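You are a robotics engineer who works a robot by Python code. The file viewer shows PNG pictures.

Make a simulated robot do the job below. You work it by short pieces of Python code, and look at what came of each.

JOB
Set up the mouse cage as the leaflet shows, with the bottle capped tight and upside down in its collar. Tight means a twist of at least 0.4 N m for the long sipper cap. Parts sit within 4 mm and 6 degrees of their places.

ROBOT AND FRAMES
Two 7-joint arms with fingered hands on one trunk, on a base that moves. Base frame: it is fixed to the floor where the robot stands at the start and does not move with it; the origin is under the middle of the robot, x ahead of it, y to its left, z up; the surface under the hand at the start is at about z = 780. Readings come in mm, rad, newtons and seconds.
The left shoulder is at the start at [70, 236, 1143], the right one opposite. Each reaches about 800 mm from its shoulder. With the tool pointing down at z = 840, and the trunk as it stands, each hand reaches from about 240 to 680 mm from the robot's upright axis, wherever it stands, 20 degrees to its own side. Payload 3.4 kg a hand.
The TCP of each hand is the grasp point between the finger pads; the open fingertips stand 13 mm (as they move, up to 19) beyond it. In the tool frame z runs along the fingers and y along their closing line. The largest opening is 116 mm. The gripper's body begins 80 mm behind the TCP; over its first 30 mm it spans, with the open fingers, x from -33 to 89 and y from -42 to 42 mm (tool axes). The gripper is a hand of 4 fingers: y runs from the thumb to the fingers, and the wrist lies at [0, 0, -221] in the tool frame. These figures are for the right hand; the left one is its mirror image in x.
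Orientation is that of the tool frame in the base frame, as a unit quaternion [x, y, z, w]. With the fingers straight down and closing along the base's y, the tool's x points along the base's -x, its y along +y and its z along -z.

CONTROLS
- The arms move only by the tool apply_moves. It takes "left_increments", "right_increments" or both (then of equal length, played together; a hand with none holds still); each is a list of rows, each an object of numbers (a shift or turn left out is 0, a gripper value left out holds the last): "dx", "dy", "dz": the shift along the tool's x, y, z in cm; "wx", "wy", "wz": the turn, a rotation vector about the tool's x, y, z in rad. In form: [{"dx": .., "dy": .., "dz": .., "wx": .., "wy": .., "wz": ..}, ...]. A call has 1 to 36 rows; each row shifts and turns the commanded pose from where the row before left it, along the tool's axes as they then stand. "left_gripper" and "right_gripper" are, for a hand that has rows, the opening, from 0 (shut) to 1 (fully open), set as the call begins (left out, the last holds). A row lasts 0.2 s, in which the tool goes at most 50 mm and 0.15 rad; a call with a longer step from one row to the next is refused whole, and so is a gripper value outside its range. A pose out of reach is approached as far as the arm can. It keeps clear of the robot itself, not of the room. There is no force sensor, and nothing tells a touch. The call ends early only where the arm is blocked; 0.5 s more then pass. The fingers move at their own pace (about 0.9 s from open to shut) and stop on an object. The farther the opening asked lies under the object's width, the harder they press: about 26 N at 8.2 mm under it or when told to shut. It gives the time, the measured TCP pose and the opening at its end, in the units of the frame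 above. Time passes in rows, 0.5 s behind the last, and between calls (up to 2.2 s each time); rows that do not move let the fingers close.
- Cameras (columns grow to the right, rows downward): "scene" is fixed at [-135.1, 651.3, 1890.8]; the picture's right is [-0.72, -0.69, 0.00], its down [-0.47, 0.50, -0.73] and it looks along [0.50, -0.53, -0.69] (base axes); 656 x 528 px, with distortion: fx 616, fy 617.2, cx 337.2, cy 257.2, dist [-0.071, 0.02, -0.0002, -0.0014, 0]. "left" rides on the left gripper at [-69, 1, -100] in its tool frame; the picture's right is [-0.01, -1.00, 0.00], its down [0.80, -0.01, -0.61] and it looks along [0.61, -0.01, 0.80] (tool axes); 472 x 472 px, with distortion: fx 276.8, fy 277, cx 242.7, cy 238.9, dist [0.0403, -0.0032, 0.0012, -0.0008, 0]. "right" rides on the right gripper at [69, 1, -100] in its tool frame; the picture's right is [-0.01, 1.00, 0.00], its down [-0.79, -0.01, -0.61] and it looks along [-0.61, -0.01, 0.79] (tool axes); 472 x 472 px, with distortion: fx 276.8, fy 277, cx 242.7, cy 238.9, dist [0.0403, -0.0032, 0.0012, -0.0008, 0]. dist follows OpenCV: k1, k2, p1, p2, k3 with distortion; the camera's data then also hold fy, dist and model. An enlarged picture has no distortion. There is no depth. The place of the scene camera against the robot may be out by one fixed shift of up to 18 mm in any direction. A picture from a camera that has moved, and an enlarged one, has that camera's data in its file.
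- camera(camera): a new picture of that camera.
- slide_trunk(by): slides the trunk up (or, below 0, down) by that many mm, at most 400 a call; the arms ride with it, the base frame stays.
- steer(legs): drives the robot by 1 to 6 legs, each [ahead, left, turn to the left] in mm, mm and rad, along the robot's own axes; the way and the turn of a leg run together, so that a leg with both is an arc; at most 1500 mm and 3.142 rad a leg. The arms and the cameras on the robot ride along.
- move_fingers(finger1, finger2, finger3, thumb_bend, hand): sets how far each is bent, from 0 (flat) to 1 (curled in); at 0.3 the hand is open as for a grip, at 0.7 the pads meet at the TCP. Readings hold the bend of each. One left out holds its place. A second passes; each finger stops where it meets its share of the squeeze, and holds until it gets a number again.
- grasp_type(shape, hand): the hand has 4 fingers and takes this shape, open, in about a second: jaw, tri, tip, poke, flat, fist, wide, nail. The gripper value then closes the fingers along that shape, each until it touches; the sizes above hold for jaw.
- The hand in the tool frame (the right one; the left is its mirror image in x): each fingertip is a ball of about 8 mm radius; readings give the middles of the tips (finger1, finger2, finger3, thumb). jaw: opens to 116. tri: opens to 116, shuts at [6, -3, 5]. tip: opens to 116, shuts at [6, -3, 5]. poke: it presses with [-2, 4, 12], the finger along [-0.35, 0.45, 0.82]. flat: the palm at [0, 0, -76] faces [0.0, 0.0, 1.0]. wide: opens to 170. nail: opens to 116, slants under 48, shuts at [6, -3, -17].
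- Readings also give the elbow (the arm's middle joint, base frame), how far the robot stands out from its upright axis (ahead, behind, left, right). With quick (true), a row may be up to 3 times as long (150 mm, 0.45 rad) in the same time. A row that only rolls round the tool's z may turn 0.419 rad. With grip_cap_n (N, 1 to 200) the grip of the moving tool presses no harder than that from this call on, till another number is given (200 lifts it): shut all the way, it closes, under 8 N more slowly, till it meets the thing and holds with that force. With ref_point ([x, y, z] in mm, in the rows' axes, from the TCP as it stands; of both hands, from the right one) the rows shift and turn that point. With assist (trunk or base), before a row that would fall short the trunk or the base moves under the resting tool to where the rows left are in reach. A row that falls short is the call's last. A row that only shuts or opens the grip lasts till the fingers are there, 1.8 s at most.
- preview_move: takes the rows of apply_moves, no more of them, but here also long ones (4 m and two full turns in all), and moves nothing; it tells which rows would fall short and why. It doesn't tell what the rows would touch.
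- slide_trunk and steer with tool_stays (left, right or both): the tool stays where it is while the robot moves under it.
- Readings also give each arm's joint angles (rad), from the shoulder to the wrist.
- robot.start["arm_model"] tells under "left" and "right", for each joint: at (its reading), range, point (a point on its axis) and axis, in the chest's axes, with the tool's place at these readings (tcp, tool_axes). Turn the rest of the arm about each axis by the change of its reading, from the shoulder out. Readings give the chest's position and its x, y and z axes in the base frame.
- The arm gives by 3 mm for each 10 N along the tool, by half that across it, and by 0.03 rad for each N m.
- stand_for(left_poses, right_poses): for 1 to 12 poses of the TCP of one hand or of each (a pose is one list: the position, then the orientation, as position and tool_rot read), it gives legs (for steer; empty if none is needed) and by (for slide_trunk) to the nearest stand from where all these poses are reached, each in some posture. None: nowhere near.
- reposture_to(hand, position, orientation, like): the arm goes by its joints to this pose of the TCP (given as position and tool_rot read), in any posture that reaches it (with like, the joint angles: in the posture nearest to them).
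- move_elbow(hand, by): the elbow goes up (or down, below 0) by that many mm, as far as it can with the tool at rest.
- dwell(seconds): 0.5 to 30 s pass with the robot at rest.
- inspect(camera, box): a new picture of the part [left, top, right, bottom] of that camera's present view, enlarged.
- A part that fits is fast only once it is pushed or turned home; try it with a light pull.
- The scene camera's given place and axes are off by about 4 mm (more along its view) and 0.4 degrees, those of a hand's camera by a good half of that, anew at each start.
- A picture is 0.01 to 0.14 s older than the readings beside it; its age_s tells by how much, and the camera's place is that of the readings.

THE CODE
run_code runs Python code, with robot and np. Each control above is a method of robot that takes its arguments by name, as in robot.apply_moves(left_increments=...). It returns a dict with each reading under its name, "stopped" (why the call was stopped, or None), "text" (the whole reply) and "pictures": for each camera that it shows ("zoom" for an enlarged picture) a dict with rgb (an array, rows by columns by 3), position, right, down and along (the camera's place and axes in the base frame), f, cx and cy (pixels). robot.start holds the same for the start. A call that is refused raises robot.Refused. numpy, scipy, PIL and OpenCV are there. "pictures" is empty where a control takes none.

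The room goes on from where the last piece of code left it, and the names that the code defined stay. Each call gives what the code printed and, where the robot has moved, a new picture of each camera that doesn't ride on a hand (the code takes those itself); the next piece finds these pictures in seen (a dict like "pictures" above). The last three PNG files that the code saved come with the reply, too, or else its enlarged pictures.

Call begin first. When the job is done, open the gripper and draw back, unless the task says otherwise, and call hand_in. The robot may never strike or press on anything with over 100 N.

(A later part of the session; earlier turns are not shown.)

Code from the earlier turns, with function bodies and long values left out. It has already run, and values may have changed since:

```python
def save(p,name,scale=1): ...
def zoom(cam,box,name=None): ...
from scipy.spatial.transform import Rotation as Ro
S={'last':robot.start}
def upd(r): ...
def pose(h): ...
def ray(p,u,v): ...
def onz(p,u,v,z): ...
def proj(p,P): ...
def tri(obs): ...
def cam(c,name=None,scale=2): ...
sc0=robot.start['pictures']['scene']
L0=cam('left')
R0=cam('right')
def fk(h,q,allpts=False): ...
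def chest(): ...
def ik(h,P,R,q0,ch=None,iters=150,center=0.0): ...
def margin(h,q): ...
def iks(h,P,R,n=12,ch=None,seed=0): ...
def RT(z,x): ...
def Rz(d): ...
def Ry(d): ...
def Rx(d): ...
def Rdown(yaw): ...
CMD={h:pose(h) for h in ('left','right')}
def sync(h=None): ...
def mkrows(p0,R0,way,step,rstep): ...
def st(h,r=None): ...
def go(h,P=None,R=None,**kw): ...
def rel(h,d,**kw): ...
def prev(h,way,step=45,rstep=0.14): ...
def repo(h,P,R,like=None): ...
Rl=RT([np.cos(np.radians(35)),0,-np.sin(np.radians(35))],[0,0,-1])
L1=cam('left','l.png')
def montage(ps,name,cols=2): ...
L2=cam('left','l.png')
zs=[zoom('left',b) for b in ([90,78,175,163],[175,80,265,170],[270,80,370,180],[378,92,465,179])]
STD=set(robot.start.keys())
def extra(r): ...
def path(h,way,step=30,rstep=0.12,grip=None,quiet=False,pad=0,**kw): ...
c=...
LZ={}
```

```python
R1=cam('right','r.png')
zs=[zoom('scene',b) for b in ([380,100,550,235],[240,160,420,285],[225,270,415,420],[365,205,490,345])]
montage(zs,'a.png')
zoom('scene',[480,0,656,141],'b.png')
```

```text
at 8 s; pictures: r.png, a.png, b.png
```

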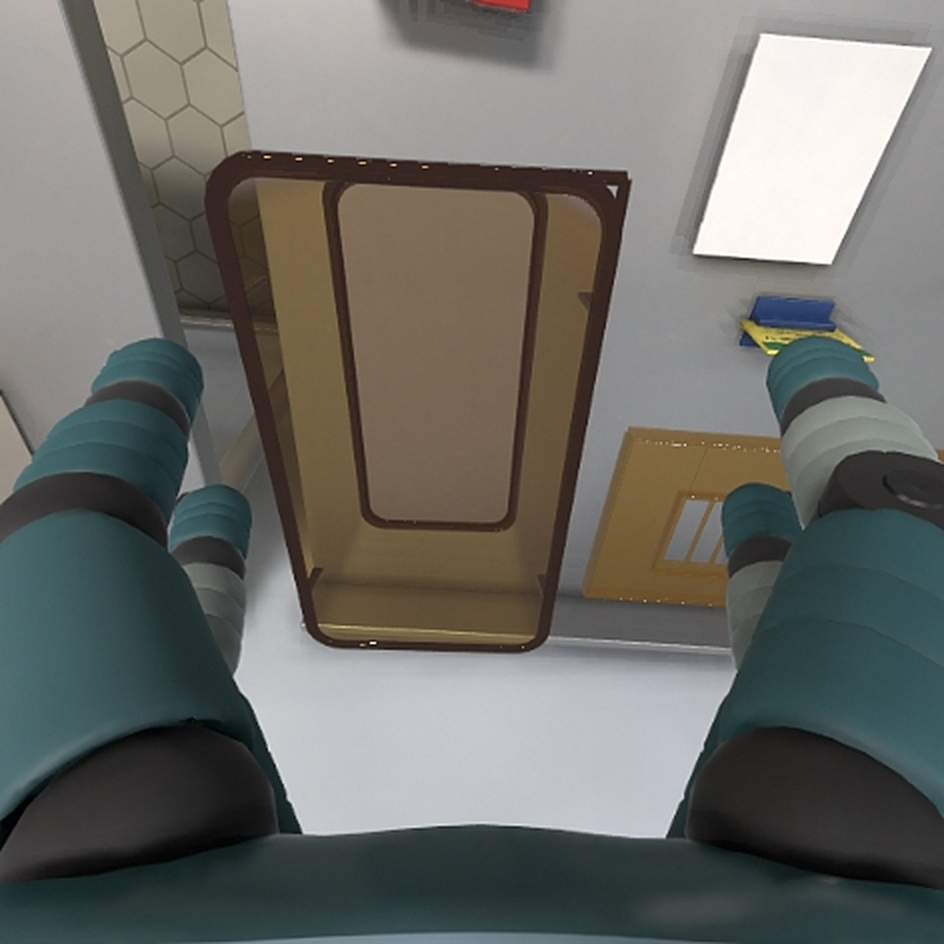

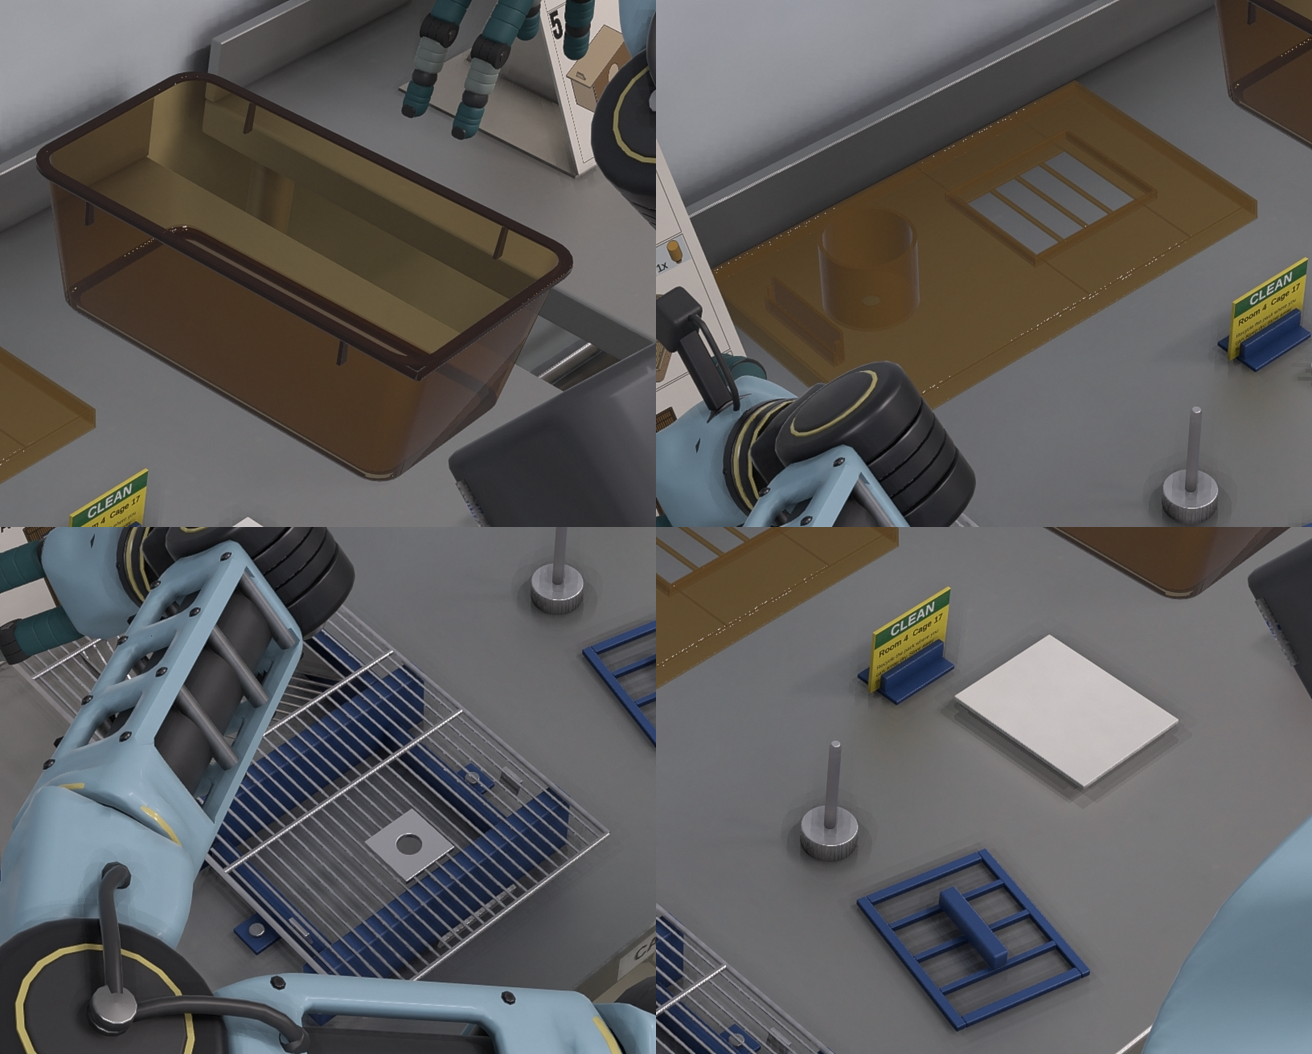

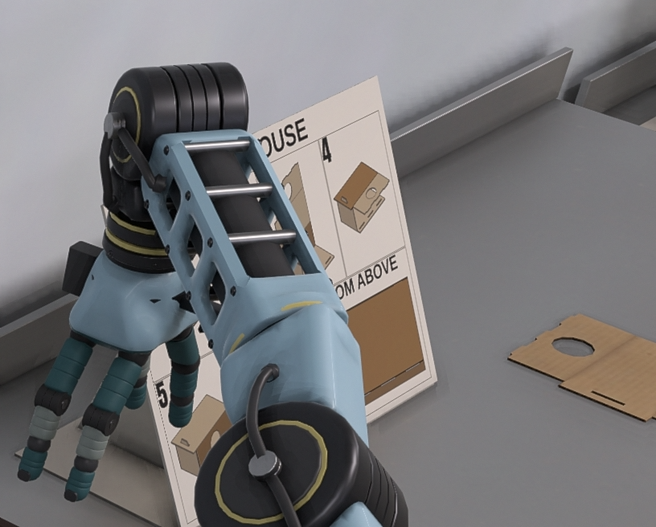

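```python
go('right',[400,-520,1050],Rdown(180),step=40)
R2=cam('right','r.png')
go('left',[600,60,1080],Rdown(180),step=40)
upd(robot.grasp_type(shape='wide',hand='left'))
L3=cam('left','l.png')
print(S['last']['text'])
```

```text
right t 10.2 pos [ 396.9 -520.8 1051.8] err [-3.1 -0.8  1.8] rerr(deg) [-0.34  0.   -0.11] gap 115.9 q [ 0.06  1.97 -0.01  1.56 -1.18  1.61  1.56] stopped None
left t 13.1 pos [ 601.3   56.6 1083.3] err [ 1.3 -3.4  3.3] rerr(deg) [-0.11 -0.11 -0.23] gap 116.0 q [ 1.9  -0.24 -1.84  0.15 -1.18  1.83 -1.18] stopped None
time: 14.0
left_position: [600.3, 56.3, 1085.0]
left_tool_rot: [0.001, 1.0, -0.001, 0.001]
left_finger_gap: 169.9
left_shape: wide
left_bend: [0.0, 0.0, 0.0, 0.0]
left_fingertips: [[-19.1, 93.9, -12.6], [18.9, 94.2, -13.1], [18.7, -93.9, -12.9], [-19.2, -93.7, -13.0]]
left_joint angles: [1.895, -0.234, -1.843, 0.148, -1.178, 1.826, -1.183]
left_elbow: [320.0, 145.9, 1219.7]
right_position: [397.9, -522.4, 1052.0]
right_tool_rot: [0.001, 1.0, -0.002, 0.0]
right_finger_gap: 115.9
right_shape: jaw
right_bend: [0.3, 0.3, 0.3, 0.3]
right_fingertips: [[18.9, 65.9, 4.9], [-18.9, 66.0, 4.5], [-19.4, -65.8, 4.1], [19.1, -65.8, 4.7]]
right_joint angles: [0.056, 1.97, -0.01, 1.562, -1.178, 1.618, 1.56]
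right_elbow: [93.9, -486.9, 1250.0]
trunk travel left (down, up): [-650.0, 290.0]
robot x, y, heading: [2.2, -0.9, -0.001]
stands out: [696.0, 263.0, 297.0, 597.0]
chest position: [3.3, -2.7, 1142.8]
chest axes: [[1.0, 0.0, -0.0027], [0.0, 1.0, 0.0018], [0.0027, -0.0018, 1.0]]
at 14 s; pictures: scene, r.png, l.png
```

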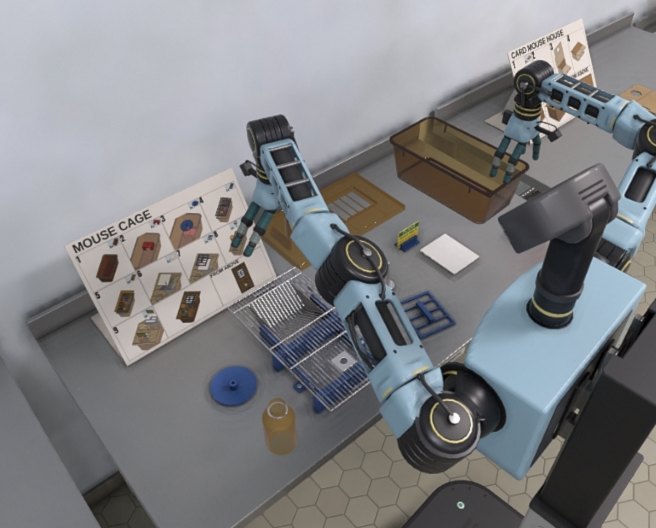

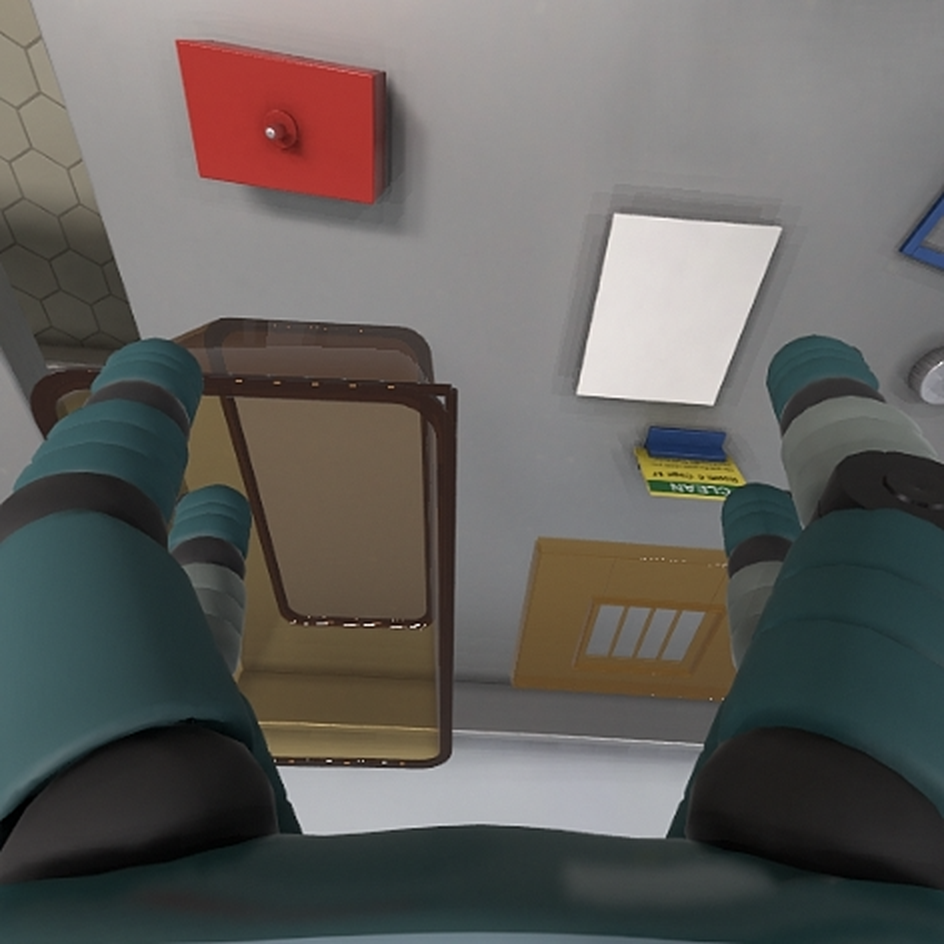

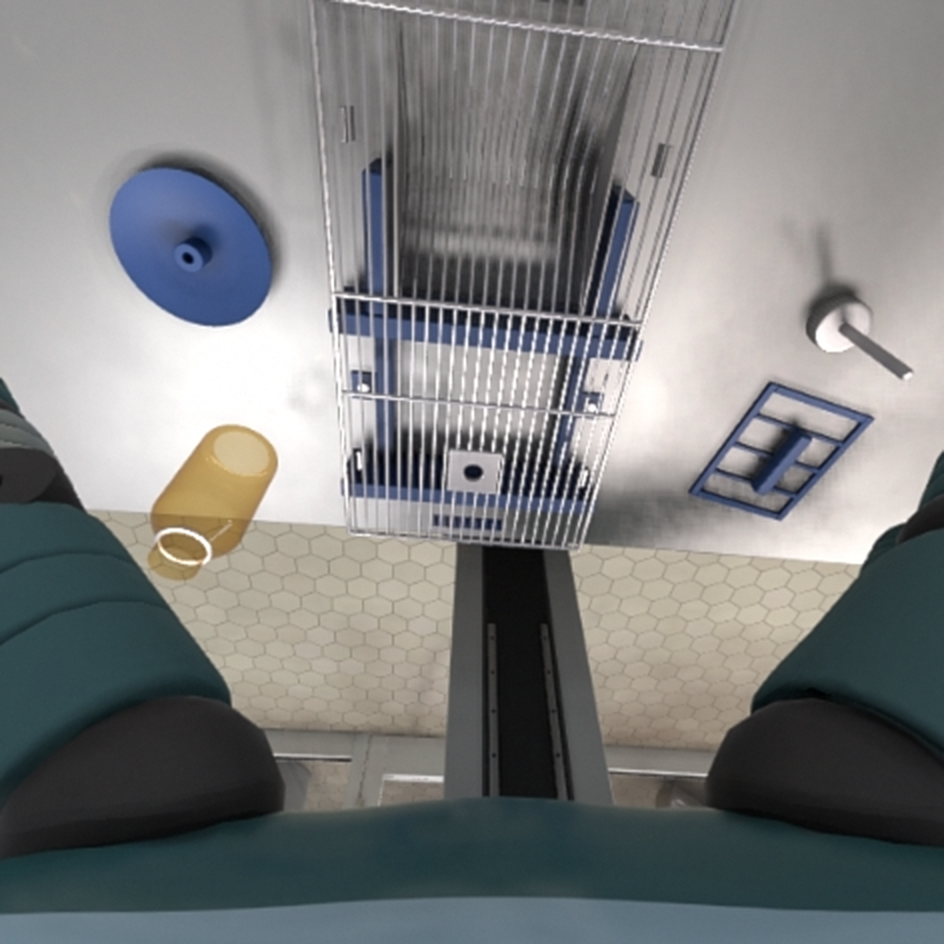

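```python
print('nearL',tri([(L0,329/2,350/2),(L3,351/2,533/2)]))
print('nearR',tri([(L0,568/2,376/2),(L3,579/2,549/2)]))
print('hole',tri([(L0,456/2,273/2),(L3,473/2,472/2)]))
print('barL',tri([(L0,303/2,28/2),(L3,334/2,294/2),(L1,567/2,724/2)]))
print('barR',tri([(L0,633/2,73/2),(L3,642/2,323/2)]))
print('farL',tri([(L1,580/2,408/2),(L2,583/2,641/2)]))
print('hub',tri([(L1,370/2,694/2),(L3,188/2,257/2)]))
print('captip',tri([(L0,911/2,110/2),(L3,908/2,375/2),(R0,751/2,463/2)]))
print('pin',tri([(R0,86/2,221/2),(R2,270/2,132/2)]))
for a,b in [((7,148),(176,40)),((178,171),(374,72)),((192,271),(373,203)),((41,250),(199,176))]:
    print('hut',tri([(R0,a[0]/2,a[1]/2),(R2,b[0]/2,b[1]/2)]))
print('tubsq',tri([(R1,632/2,172/2),(R2,457/2,386/2)]))
for a,b,c in [((407,277),(762,34),(614,213)),((546,288),(931,48),(781,227)),((526,431),(831,264),(713,405)),((407,423),(694,253),(577,395))]:
    print('paper',tri([(R0,a[0]/2,a[1]/2),(R1,b[0]/2,b[1]/2),(R2,c[0]/2,c[1]/2)]))
Rs=RT([0.0,-np.cos(np.radians(35)),-np.sin(np.radians(35))],[0,0,-1])
for s in iks('left',[520,260,980],Rs): print(s)
```

```text
nearL (array([347.39, 168.88, 838.36]), [0.7, 0.7])
nearR (array([323.41, -27.95, 832.79]), [1.4, 1.4])
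hole (array([408.43,  65.04, 833.75]), [1.1, 1.1])
barL (array([546.45, 151.87, 831.51]), [0.9, 1.2, 1.2])
barR (array([528.24, -47.66, 829.49]), [1.0, 1.0])
farL (array([708.62, 138.68, 839.17]), [0.1, 0.1])
hub (array([556.87, 254.73, 794.64]), [1.1, 1.1])
captip (array([ 512.64, -200.8 ,  873.29]), [0.8, 1.3, 2.0])
pin (array([ 359.33, -621.34,  843.42]), [0.2, 0.2])
hut (array([ 326.62, -662.56,  820.59]), [0.3, 0.3])
hut (array([ 338.03, -574.65,  812.76]), [0.2, 0.2])
hut (array([ 393.39, -581.41,  822.44]), [0.1, 0.1])
hut (array([ 380.62, -669.11,  824.31]), [0.1, 0.1])
tubsq (array([ 455.97, -534.2 ,  913.02]), [0.9, 0.9])
paper (array([ 405.71, -444.98,  797.81]), [0.9, 2.1, 1.2])
paper (array([ 414.92, -346.  ,  797.04]), [1.4, 2.0, 0.7])
paper (array([ 534.67, -356.36,  797.62]), [0.7, 1.7, 1.0])
paper (array([ 524.28, -456.25,  799.96]), [0.7, 1.6, 1.0])
(array([ 0.85,  0.91, -0.53,  1.29, -1.15,  1.65, -2.88]), 0.12145764417340432, array([ 221.82,  441.99, 1043.46]))
(array([ 1.89,  1.05, -2.17,  1.29, -0.33,  1.3 ,  3.  ]), 0.0, array([ 223.97,  460.65, 1177.15]))
(array([ 0.84,  0.9 , -0.51,  1.29,  1.98, -1.66,  0.27]), 0.3453548152747068, array([ 222.31,  440.28, 1040.68]))
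(array([ 1.97, -0.07,  2.3 ,  1.29, -1.66, -1.88, -0.96]), 0.12333059091761567, array([ 330.96,  237.03, 1231.74]))
(array([-0.88,  2.55,  0.03,  1.29, -2.64, -1.34, -0.61]), 0.013331005575584864, array([ 265.04,  386.24, 1265.26]))
at 14 s; pictures: none, as the robot has not moved
```

```python
Rs=RT([0,-0.5,-0.866],[0,-1,0])
way=[([540,300,1020],Rdown(-90)),([550,350,880],Rs)]
prev('left',way)
path('left',way,step=40)
L4=cam('left','l.png')
```

```text
every row is in reach
left fingertips at the last pose, as now bent (base frame): [[457.0, 371.0, 884.0], [456.0, 338.0, 903.0], [644.0, 338.0, 903.0], [645.0, 371.0, 884.0]]
left t 18.3 pos [549.3 348.7 881.6] err [-0.7 -1.3  1.6] rerr(deg) [-0.33 -0.06 -0.23] gap 169.9 q [ 1.66  0.95 -1.99  1.02 -0.79  1.33 -0.11] stopped None
at 18 s; pictures: scene, l.png
```

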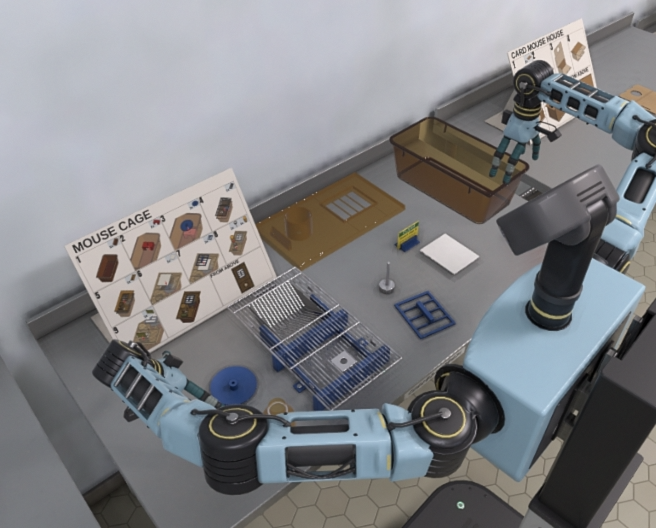

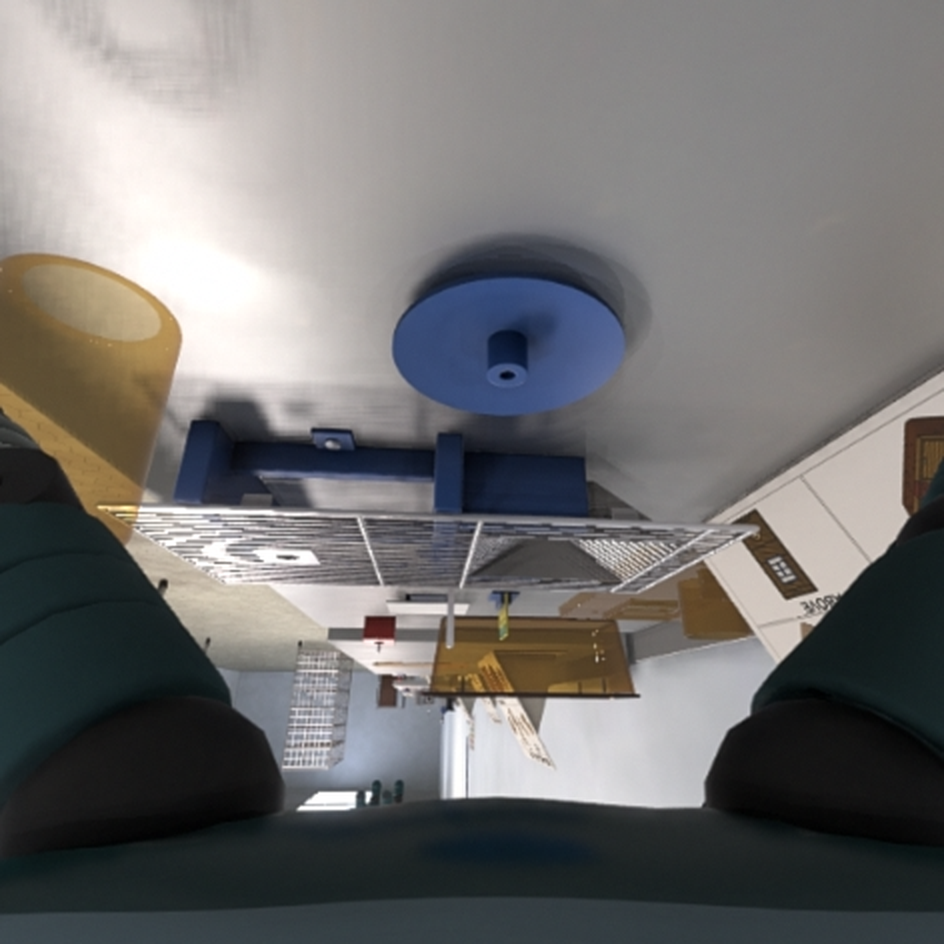

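```python
def flip(p): return p['rgb'][::-1,::-1]
zs=[zoom('left',b) for b in ([40,180,200,320],[235,180,395,320],[190,115,320,245],[170,265,330,380])]
L4z=zs
montage([flip(z) for z in zs],'a.png')
```

```text
at 18 s; pictures: a.png
```

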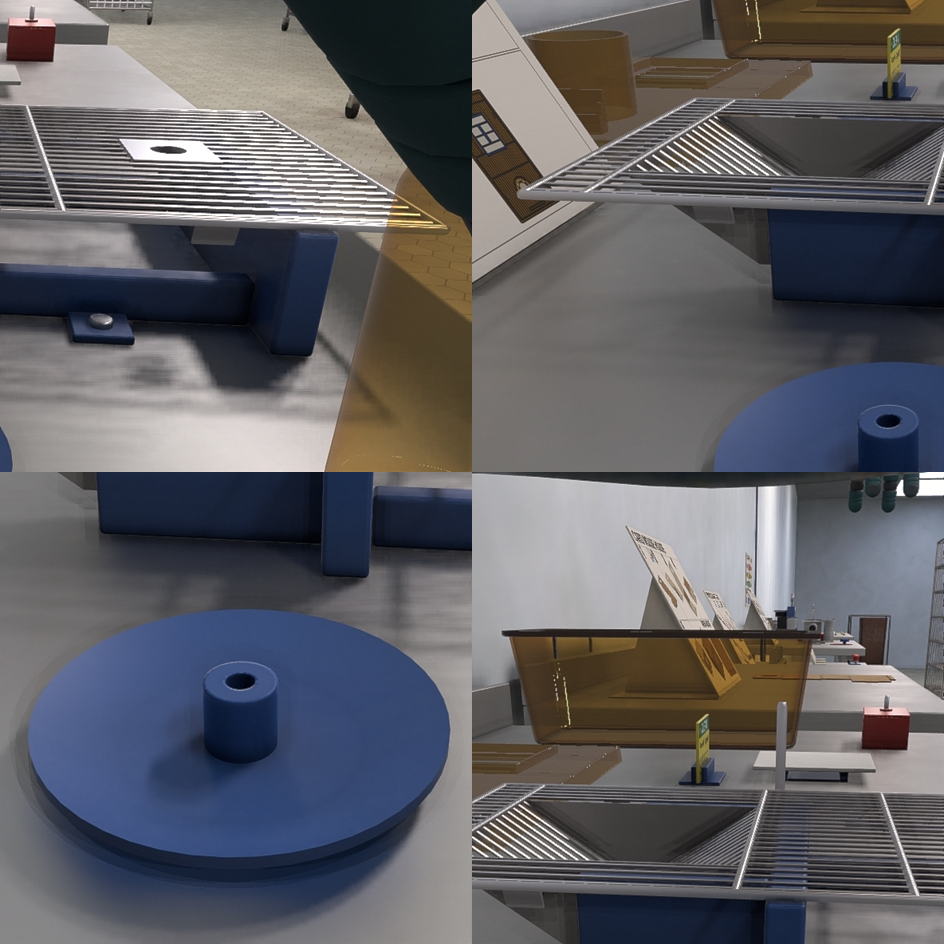

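```python
Rs2=Rz(-35)@Rs
way=[([520,390,900],Rs2)]
prev('left',way)
path('left',way,step=30)
L5=cam('left','l.png')
```

```text
every row is in reach
left fingertips at the last pose, as now bent (base frame): [[456.0, 462.0, 904.0], [437.0, 435.0, 923.0], [593.0, 326.0, 924.0], [611.0, 353.0, 904.0]]
left t 20.6 pos [522.  388.1 900.7] err [ 2.  -1.9  0.7] rerr(deg) [-0.29  0.14 -0.1 ] gap 169.9 q [ 1.61  0.73 -1.96  0.58 -0.87  1.77 -0.79] stopped None
at 21 s; pictures: scene, l.png
```

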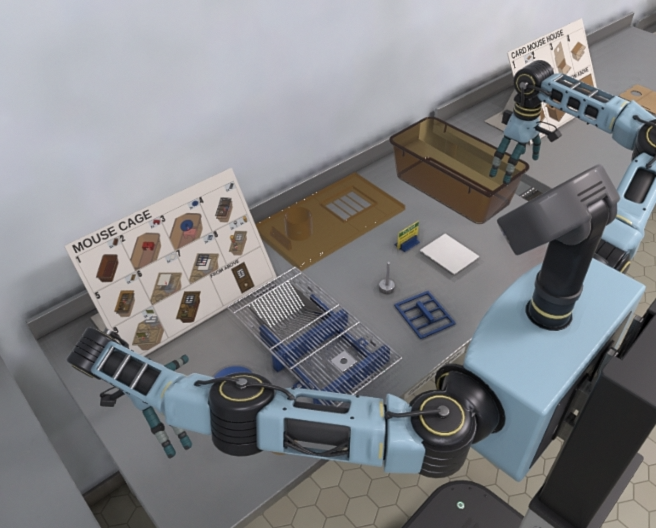

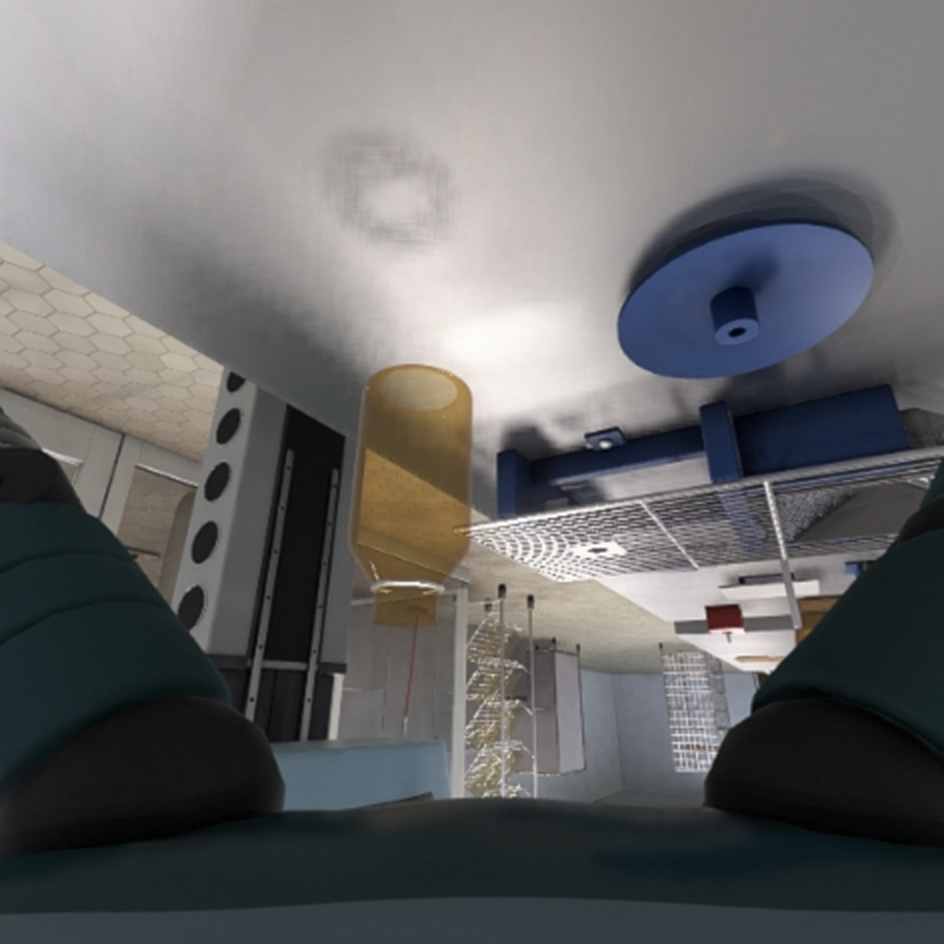

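```python
L5z=zoom('left',[135,175,280,320]); save(L5z['rgb'][::-1,::-1].copy(),'a.png',2)
print('ring',tri([(L5,406/2,585/2),(L3,183/2,545/2)]))
print('bottom',tri([(L5,418/2,388/2),(L3,241/2,451/2),(L0,215/2,270/2)]))
print('hub',tri([(L1,370/2,694/2),(L3,188/2,257/2),(L4,507/2,375/2),(L5,737/2,331/2)]))
print('nearL',tri([(L0,329/2,350/2),(L3,351/2,533/2),(L4,97/2,506/2),(L5,455/2,531/2)]))
print('farL',tri([(L1,580/2,408/2),(L2,583/2,641/2),(L4,759/2,527/2)]))
```

```text
ring (array([390.5 , 269.87, 896.21]), [0.4, 0.4])
bottom (array([390.81, 269.25, 780.06]), [0.1, 0.8, 0.8])
hub (array([558.66, 252.68, 800.6 ]), [2.4, 0.8, 0.8, 1.0])
nearL (array([343.75, 170.57, 833.65]), [1.6, 0.7, 1.8, 1.3])
farL (array([712.86, 137.67, 831.9 ]), [0.8, 1.5, 2.3])
at 21 s; pictures: a.png
```

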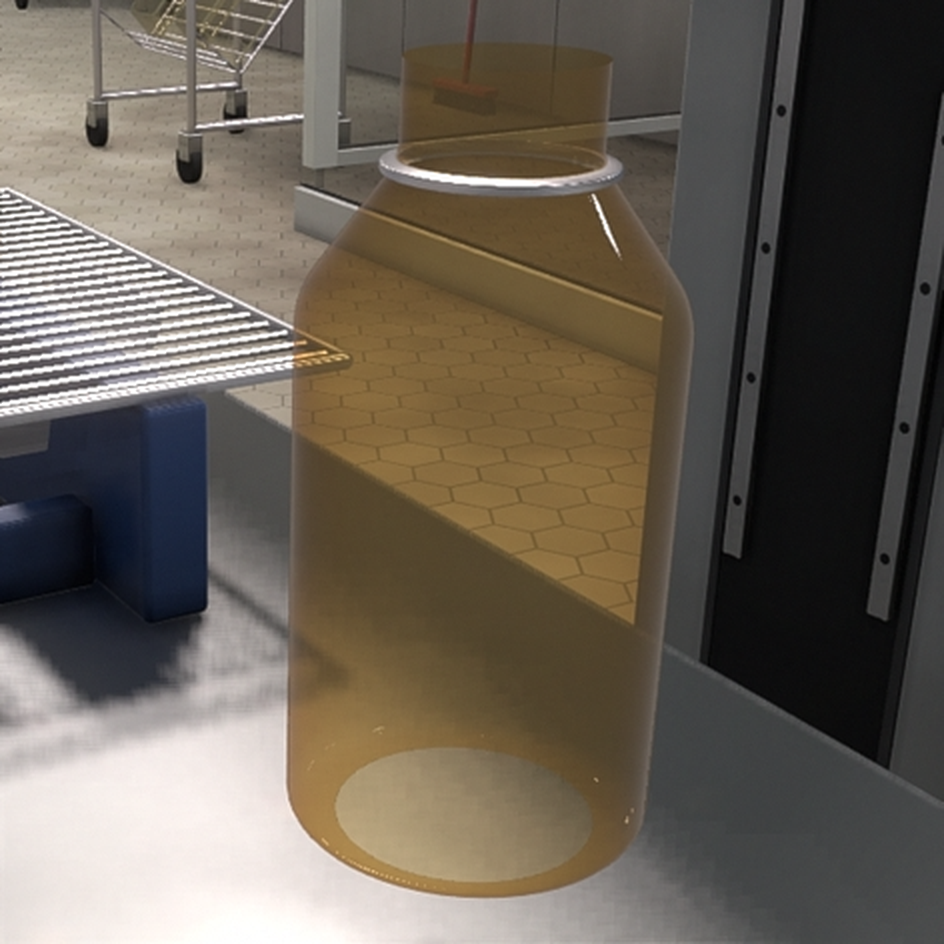

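```python
Ru=Rz(40)@RT([0,-0.3,-0.95],[0,-1,0])
way=[([450,450,1000],Rdown(-90)),([170,540,1000],Rdown(-70)),([150,540,900],Ru)]
prev('left',way)
path('left',way,step=40)
L6=cam('left'); save(L6['rgb'][::-1,::-1].copy(),'l.png',2)
```

```text
every row is in reach
left fingertips at the last pose, as now bent (base frame): [[64.0, 495.0, 909.0], [87.0, 467.0, 921.0], [232.0, 589.0, 920.0], [209.0, 616.0, 908.0]]
left t 24.9 pos [150.8 540.  899. ] err [ 0.8  0.  -1. ] rerr(deg) [-0.28 -0.27 -0.32] gap 169.9 q [ 1.79  2.56 -1.7   2.01 -1.43  1.59  0.16] stopped None
at 25 s; pictures: scene, l.png
```

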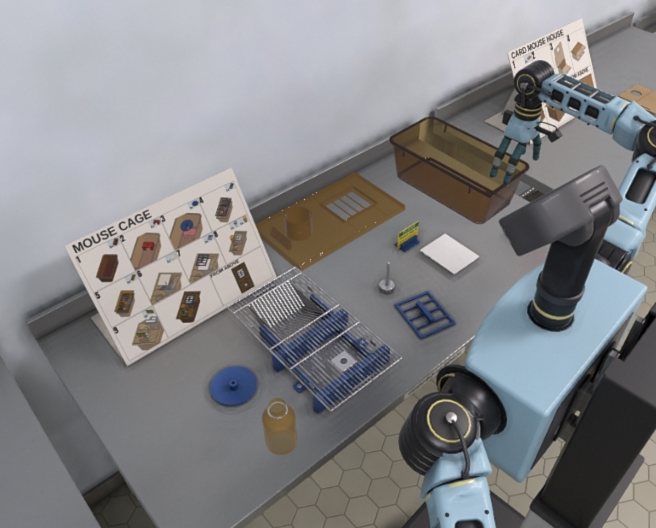

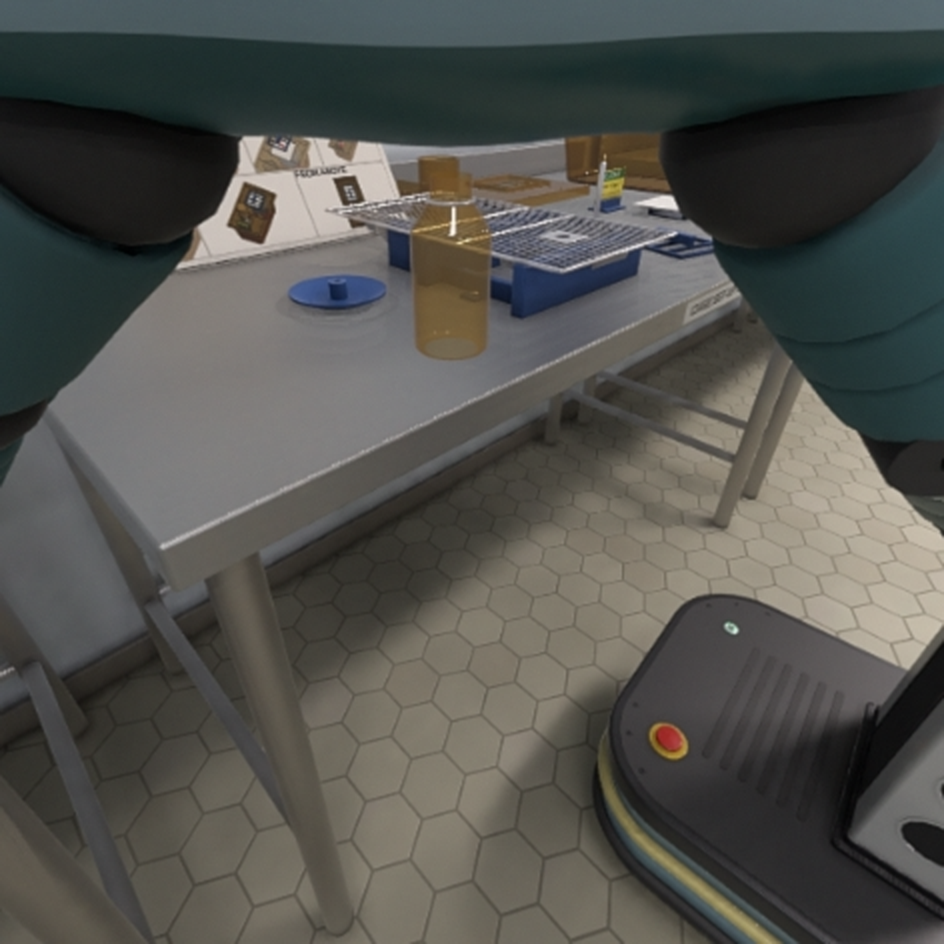

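```python
def fz(p,u,v,z,s=2): return onz(p,471.5-u/s,471.5-v/s,z)
print('leg FR foot',fz(L6,720,524,0),'next',fz(L6,750,496,0),'leg FL',fz(L6,340,925,0),'back R',fz(L6,551,441,0))
print('table corner',fz(L6,162,548,780),'edge',fz(L6,600,340,780),fz(L6,720,285,780))
for z in (200,250,300):
    print(z,[fz(L6,u,v,z)[:2] for u,v in [(612,730),(650,650),(700,598),(760,600),(900,665),(640,830),(790,930)]])
print('bottom',[fz(L6,u,v,40)[:2] for u,v in [(594,790),(620,860),(720,940)]])
print('col',[fz(L6,u,v,250)[:2] for u,v in [(835,845),(868,705)]])
print('tableR edge', onz(R2,30/2,0,780),onz(R2,138/2,340/2,780),onz(R0,640/2,0,780),onz(R0,940/2,27/2,780))
print('back', onz(R2,455/2,682/2,780),onz(R0,400/2,680/2,780))
```

```text
leg FR foot [ 281.43 -702.46    0.  ] next [ 259.98 -879.46    0.  ] leg FL [392.72 501.29   0.  ] back R [ 845.65 -766.76    0.  ]
table corner [331.9  551.65 780.  ] edge [296.15 166.17 780.  ] [270.48 -62.9  780.  ]
200 [array([202.83, 128.41]), array([218.8 , -36.68]), array([ 197.91, -201.31]), array([ 115.52, -266.42]), array([ -89.03, -268.15]), array([117.45, 222.9 ]), array([-46.38, 206.84])]
250 [array([195.36, 159.83]), array([210.3 ,   5.41]), array([ 190.76, -148.57]), array([ 113.69, -209.47]), array([ -77.62, -211.08]), array([115.5 , 248.21]), array([-37.74, 233.18])]
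300 [array([187.89, 191.25]), array([201.79,  47.51]), array([183.6 , -95.82]), array([ 111.87, -152.52]), array([ -66.22, -154.02]), array([113.55, 273.51]), array([-29.09, 259.53])]
bottom [array([203. , 136.4]), array([129.07, 197.01]), array([ -8.69, 193.53])]
col [array([-56.36, 117.17]), array([ -54.3 , -106.05])]
tableR edge [ 312.5  -745.75  780.  ] [ 489.17 -765.28  780.  ] [ 260.81 -301.8   780.  ] [ 277.   -130.01  780.  ]
back [ 911.67 -561.6   780.  ] [ 924.63 -505.4   780.  ]
at 25 s; pictures: none, as the robot has not moved
```

```python
path('left',[([170,540,1060],Rdown(-70)),([380,330,1080],Rdown(-110)),([380,200,1080],Rdown(-150))],step=45)
go('right',[360,-280,1060],Rdown(180),step=45)
upd(robot.grasp_type(shape='wide',hand='right'))
def base(): return np.array(S['last']['robot x, y, heading'],float)
def drive(x,y,hd=0.0,stays=None):
    b=base(); old={h:pose(h) for h in CMD}; 
    c,s=np.cos(b[2]),np.sin(b[2]); d=np.array([x,y])-b[:2]
    legs=[]; l=[float(c*d[0]+s*d[1]),float(-s*d[0]+c*d[1]),0.0]
    if np.hypot(*d)>3: legs.append(l)
    if abs(hd-b[2])>0.01: legs.append([0.0,0.0,float(hd-b[2])])
    kw={} if stays is None else dict(tool_stays=stays)
    r=upd(robot.steer(legs=legs,**kw)); print('base',base(),'stopped',r['stopped'],extra(r),'out',r['stands out'])
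    sync(); 
    for h in CMD: print(h,CMD[h][0])
    return r
drive(60,-380)
```

```text
left t 29.3 pos [ 380.4  199.4 1083.5] err [ 0.4 -0.6  3.5] rerr(deg) [-0.28  0.16 -0.09] gap 169.9 q [-0.36  2.36  0.73  2.05 -0.82  1.42 -0.2 ] stopped None
right t 31.8 pos [ 355.3 -278.2 1063.6] err [-4.7  1.8  3.6] rerr(deg) [-0.34  0.   -0.11] gap 115.9 q [-0.04  2.22  0.34  2.18 -0.89  1.41  2.25] stopped None
base [  56.3 -381.8   -0. ] stopped None {} out [469.0, 263.0, 489.0, 528.0]
left [ 439.1 -183.7 1084.1]
right [ 411.  -661.1 1062. ]
at 36 s; pictures: scene
```

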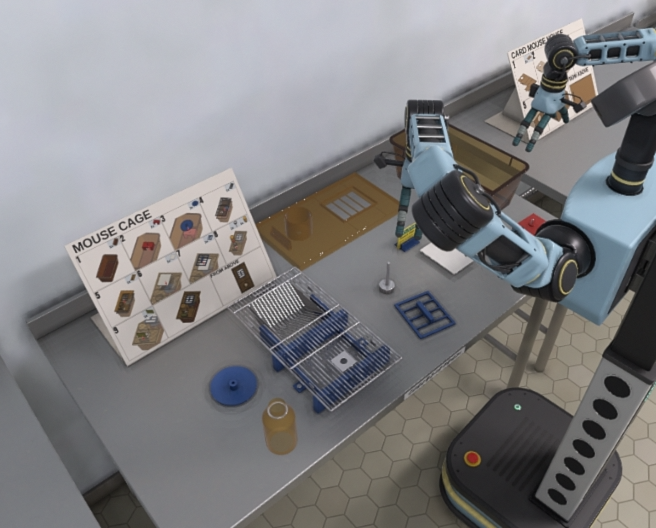

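```python
def to(h,P=None,R=None,fix=0,tol=0.6,**kw):
    sync(h); P=CMD[h][0].copy() if P is None else np.array(P,float); R=CMD[h][1].copy() if R is None else R
    q=kw.pop('quiet',False)
    go(h,P,R,quiet=True,**kw)
    for k in range(fix):
        p,r=pose(h)
        if np.linalg.norm(p-P)<tol and np.linalg.norm(Ro.from_matrix(r@R.T).as_rotvec())<0.004: break
        sync(h); go(h,P,R,quiet=True)
    if not q: st(h)
def via(h,way,**kw):
    sync(h); return path(h,way,**kw)
def shot(h):
    p=cam(h); p['tp'],p['tR']=pose(h); p['hand']=h; return p
to('left',[380,20,1080],Rdown(-150),step=45)
PAP=np.array([470,-400,798.])
CR=[]
for yaw,off,side,z in [(180,35,0,980),(180,90,50,1020),(180,20,-60,960),(225,40,0,960),(270,30,30,980),(270,100,-30,1000),(315,40,0,960),(360,30,-20,980),(360,90,40,1010),(405,30,0,960)]:
    d=-np.array([np.cos(np.radians(yaw)),np.sin(np.radians(yaw)),0]); s=np.array([-d[1],d[0],0])
    P=PAP-off*d+side*s; P[2]=z
    to('right',P,Rdown(yaw),step=45,rstep=0.14,pad=2); CR.append(shot('right'))
montage(CR,'a.png',4)
```

```text
left t 38.4 pos [ 379.7   21.7 1080.2] err [-0.3  1.7  0.2] rerr(deg) [-0.06  0.22 -0.2 ] gap 169.9 q [ 0.76  1.83 -0.33  2.09 -1.17  1.85 -0.61] stopped None
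EXTRA {'right hand out of reach, approached as far as the arm can': 'row 6 (row 6: joint 1, 2 at its end (1 is at the shoulder); short by 14.0 mm and 0.0 rad)'}
STOPPED None
right t 40.2 pos [ 430.7 -450.4  993.1] err [ -4.3 -50.4  13.1] rerr(deg) [-0.34  0.    0.11] gap 165.9 q [-1.15  2.56  1.39  2.04 -1.24  1.47  2.97] stopped None
Traceback (most recent call last):
  File "code21", line 21, in <module>
    to('right',P,Rdown(yaw),step=45,rstep=0.14,pad=2); CR.append(shot('right'))
    ~~^^^^^^^^^^^^^^^^^^^^^^^^^^^^^^^^^^^^^^^^^^^^^^^
  File "code21", line 5, in to
    go(h,P,R,quiet=True,**kw)
    ~~^^^^^^^^^^^^^^^^^^^^^^^
  File "code4", line 81, in go
    return path(h,[(CMD[h][0] if P is None else P,R)],**kw)
  File "code9", line 13, in path
    print('STOPPED',r['stopped']); CMD[h]=(p,R); st(h); sync(h); raise RuntimeError('move ended short')
                                                                 ^^^^^^^^^^^^^^^^^^^^^^^^^^^^^^^^^^^^^^
RuntimeError: move ended short
at 40 s; pictures: scene
```

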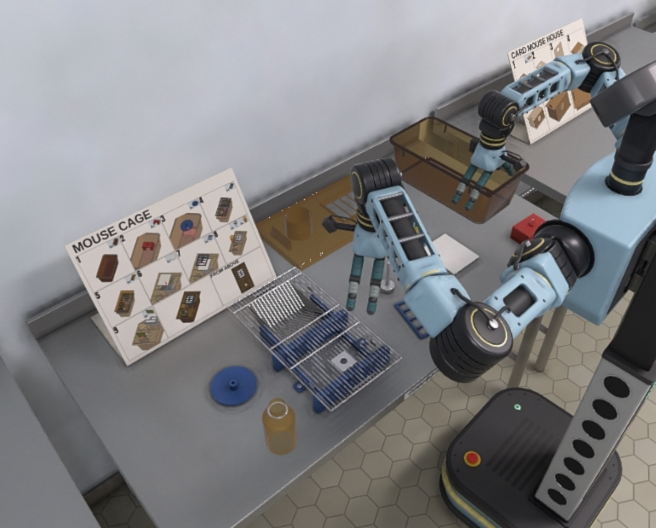

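```python
to('right',[430,-560,1080],Rdown(225),step=45)
for s in iks('right',[450,-450,1060],Rdown(270),n=30): print(s)
for s in iks('left',[450,-150,1060],Rdown(-90),n=30): print('L',s)
```

```text
right t 42.8 pos [ 429.1 -561.5 1081.6] err [-0.9 -1.5  1.6] rerr(deg) [ 0.34 -0.23 -0.08] gap 165.9 q [-0.78  2.22  1.23  2.07 -1.02  1.62  1.87] stopped None
(array([ 2.12,  0.55, -1.73,  1.87, -1.09,  1.57,  1.28]), 0.44210385732202107, array([ 339.62, -733.96, 1269.85]))
(array([ 2.  ,  0.56, -1.6 ,  1.87,  1.98, -1.65, -1.82]), 0.35789897923142977, array([ 350.64, -736.11, 1246.25]))
L (array([-0.42,  2.27,  0.7 ,  2.05, -0.94,  1.43,  0.82]), 0.2974697184803228, array([ 225.6 ,   54.84, 1307.83]))
L (array([ 2.08,  1.08, -1.68,  2.05, -1.21,  1.76,  0.99]), 0.25047315584395347, array([ 265.89,   83.91, 1215.17]))
L (array([ 2.01,  1.08, -1.61,  2.05,  1.92, -1.78, -2.14]), 0.22509027926928926, array([ 268.78,   84.24, 1208.13]))
L (array([ 1.72,  1.06, -1.29,  2.05, -1.3 ,  1.9 ,  1.04]), 0.10338069029669272, array([ 283.  ,   81.97, 1174.9 ]))
L (array([-0.54,  2.19,  0.86,  2.05,  2.12, -1.51, -2.27]), 0.3778665569297148, array([ 235.98,   67.46, 1283.9 ]))
at 43 s; pictures: scene
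```

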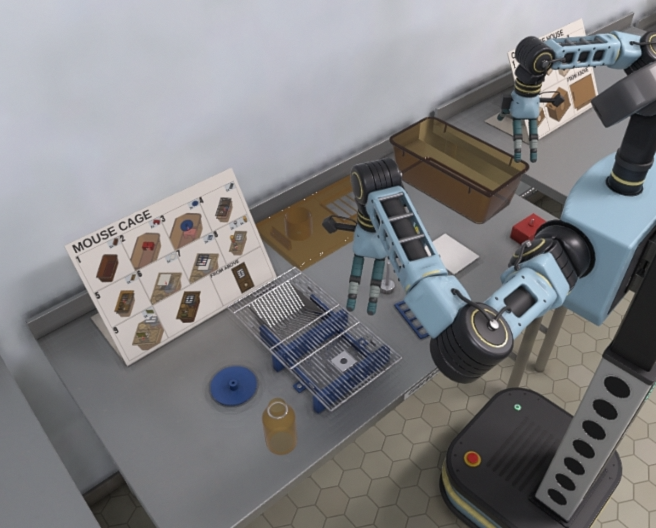

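```python
repo('right',[450,-480,1080],Rdown(270),like=[2.12,0.55,-1.73,1.87,-1.09,1.57,1.28])
CR=[]
for yaw,off,side,z in [(270,30,30,980),(225,40,0,960),(200,35,0,980),(200,90,50,1020),(200,20,-60,960),(270,100,-30,1000),(315,40,0,960),(360,30,-20,980),(360,90,40,1010),(405,30,0,960)]:
    d=-np.array([np.cos(np.radians(yaw)),np.sin(np.radians(yaw)),0]); s=np.array([-d[1],d[0],0])
    P=PAP-off*d+side*s; P[2]=z
    to('right',P,Rdown(yaw),step=45,rstep=0.14,pad=2); CR.append(shot('right'))
montage(CR,'a.png',4)
```

```text
right t 47.0 pos [ 449.8 -479.3 1080.3] err [-0.2  0.7  0.3] rerr(deg) [0.16 0.16 0.  ] gap 165.9 q [ 2.12  0.64 -1.68  1.89 -1.08  1.65  1.25] stopped None
right t 48.3 pos [ 438.4 -430.7  977.9] err [-1.6 -0.7 -2.1] rerr(deg) [-0.08 -0.08 -0.08] gap 165.9 q [ 1.97  0.5  -1.78  1.97 -1.26  1.43  1.41] stopped None
right t 50.2 pos [ 443.  -427.7  960.8] err [1.28 0.58 0.8 ] rerr(deg) [-0.04  0.11  0.18] gap 165.9 q [ 2.01  0.47 -1.88  1.96 -1.24  1.34  2.17] stopped None
right t 51.5 pos [ 436.8 -411.9  980.8] err [-0.31  0.07  0.8 ] rerr(deg) [-0.07 -0.25  0.04] gap 165.9 q [ 2.08  0.41 -1.88  1.94 -1.17  1.33  2.62] stopped None
right t 52.6 pos [ 370.3 -384.6 1020.7] err [ 1.97 -0.8   0.7 ] rerr(deg) [-0.13  0.09 -0.08] gap 165.9 q [ 2.17  0.35 -1.75  2.05 -1.04  1.36  2.81] stopped None
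right t 54.2 pos [ 469.8 -463.7  957.6] err [-1.93 -0.48 -2.4 ] rerr(deg) [ 0.   -0.    0.04] gap 165.9 q [ 2.03  0.56 -1.94  1.93 -1.25  1.33  2.48] stopped None
right t 56.6 pos [ 501.  -499.7 1001.5] err [1.  0.3 1.5] rerr(deg) [0.16 0.32 0.  ] gap 165.9 q [ 1.98  0.65 -1.81  1.82 -1.25  1.51  1.12] stopped None
right t 58.5 pos [ 498.6 -428.3  959. ] err [ 0.32 -0.02 -1.  ] rerr(deg) [ 0.06 -0.15 -0.03] gap 165.9 q [ 1.87  0.44 -1.78  1.74 -1.32  1.44  0.47] stopped None
right t 60.4 pos [ 499.  -380.5  980.4] err [-1.  -0.5  0.4] rerr(deg) [-0.   -0.23 -0.11] gap 165.9 q [ 1.83  0.28 -1.68  1.6  -1.33  1.53 -0.27] stopped None
right t 61.6 pos [ 560.5 -439.6 1009.3] err [ 0.5  0.4 -0.7] rerr(deg) [ 0.11 -0.11 -0.23] gap 165.9 q [ 1.87  0.36 -1.69  1.42 -1.3   1.59 -0.53] stopped None
right t 63.3 pos [ 491.8 -379.8  961.5] err [ 0.59 -1.01  1.5 ] rerr(deg) [-0.6   0.25  0.28] gap 166.0 q [ 1.77  0.28 -1.67  1.64 -1.38  1.53 -1.02] stopped None
at 63 s; pictures: scene, a.png
```

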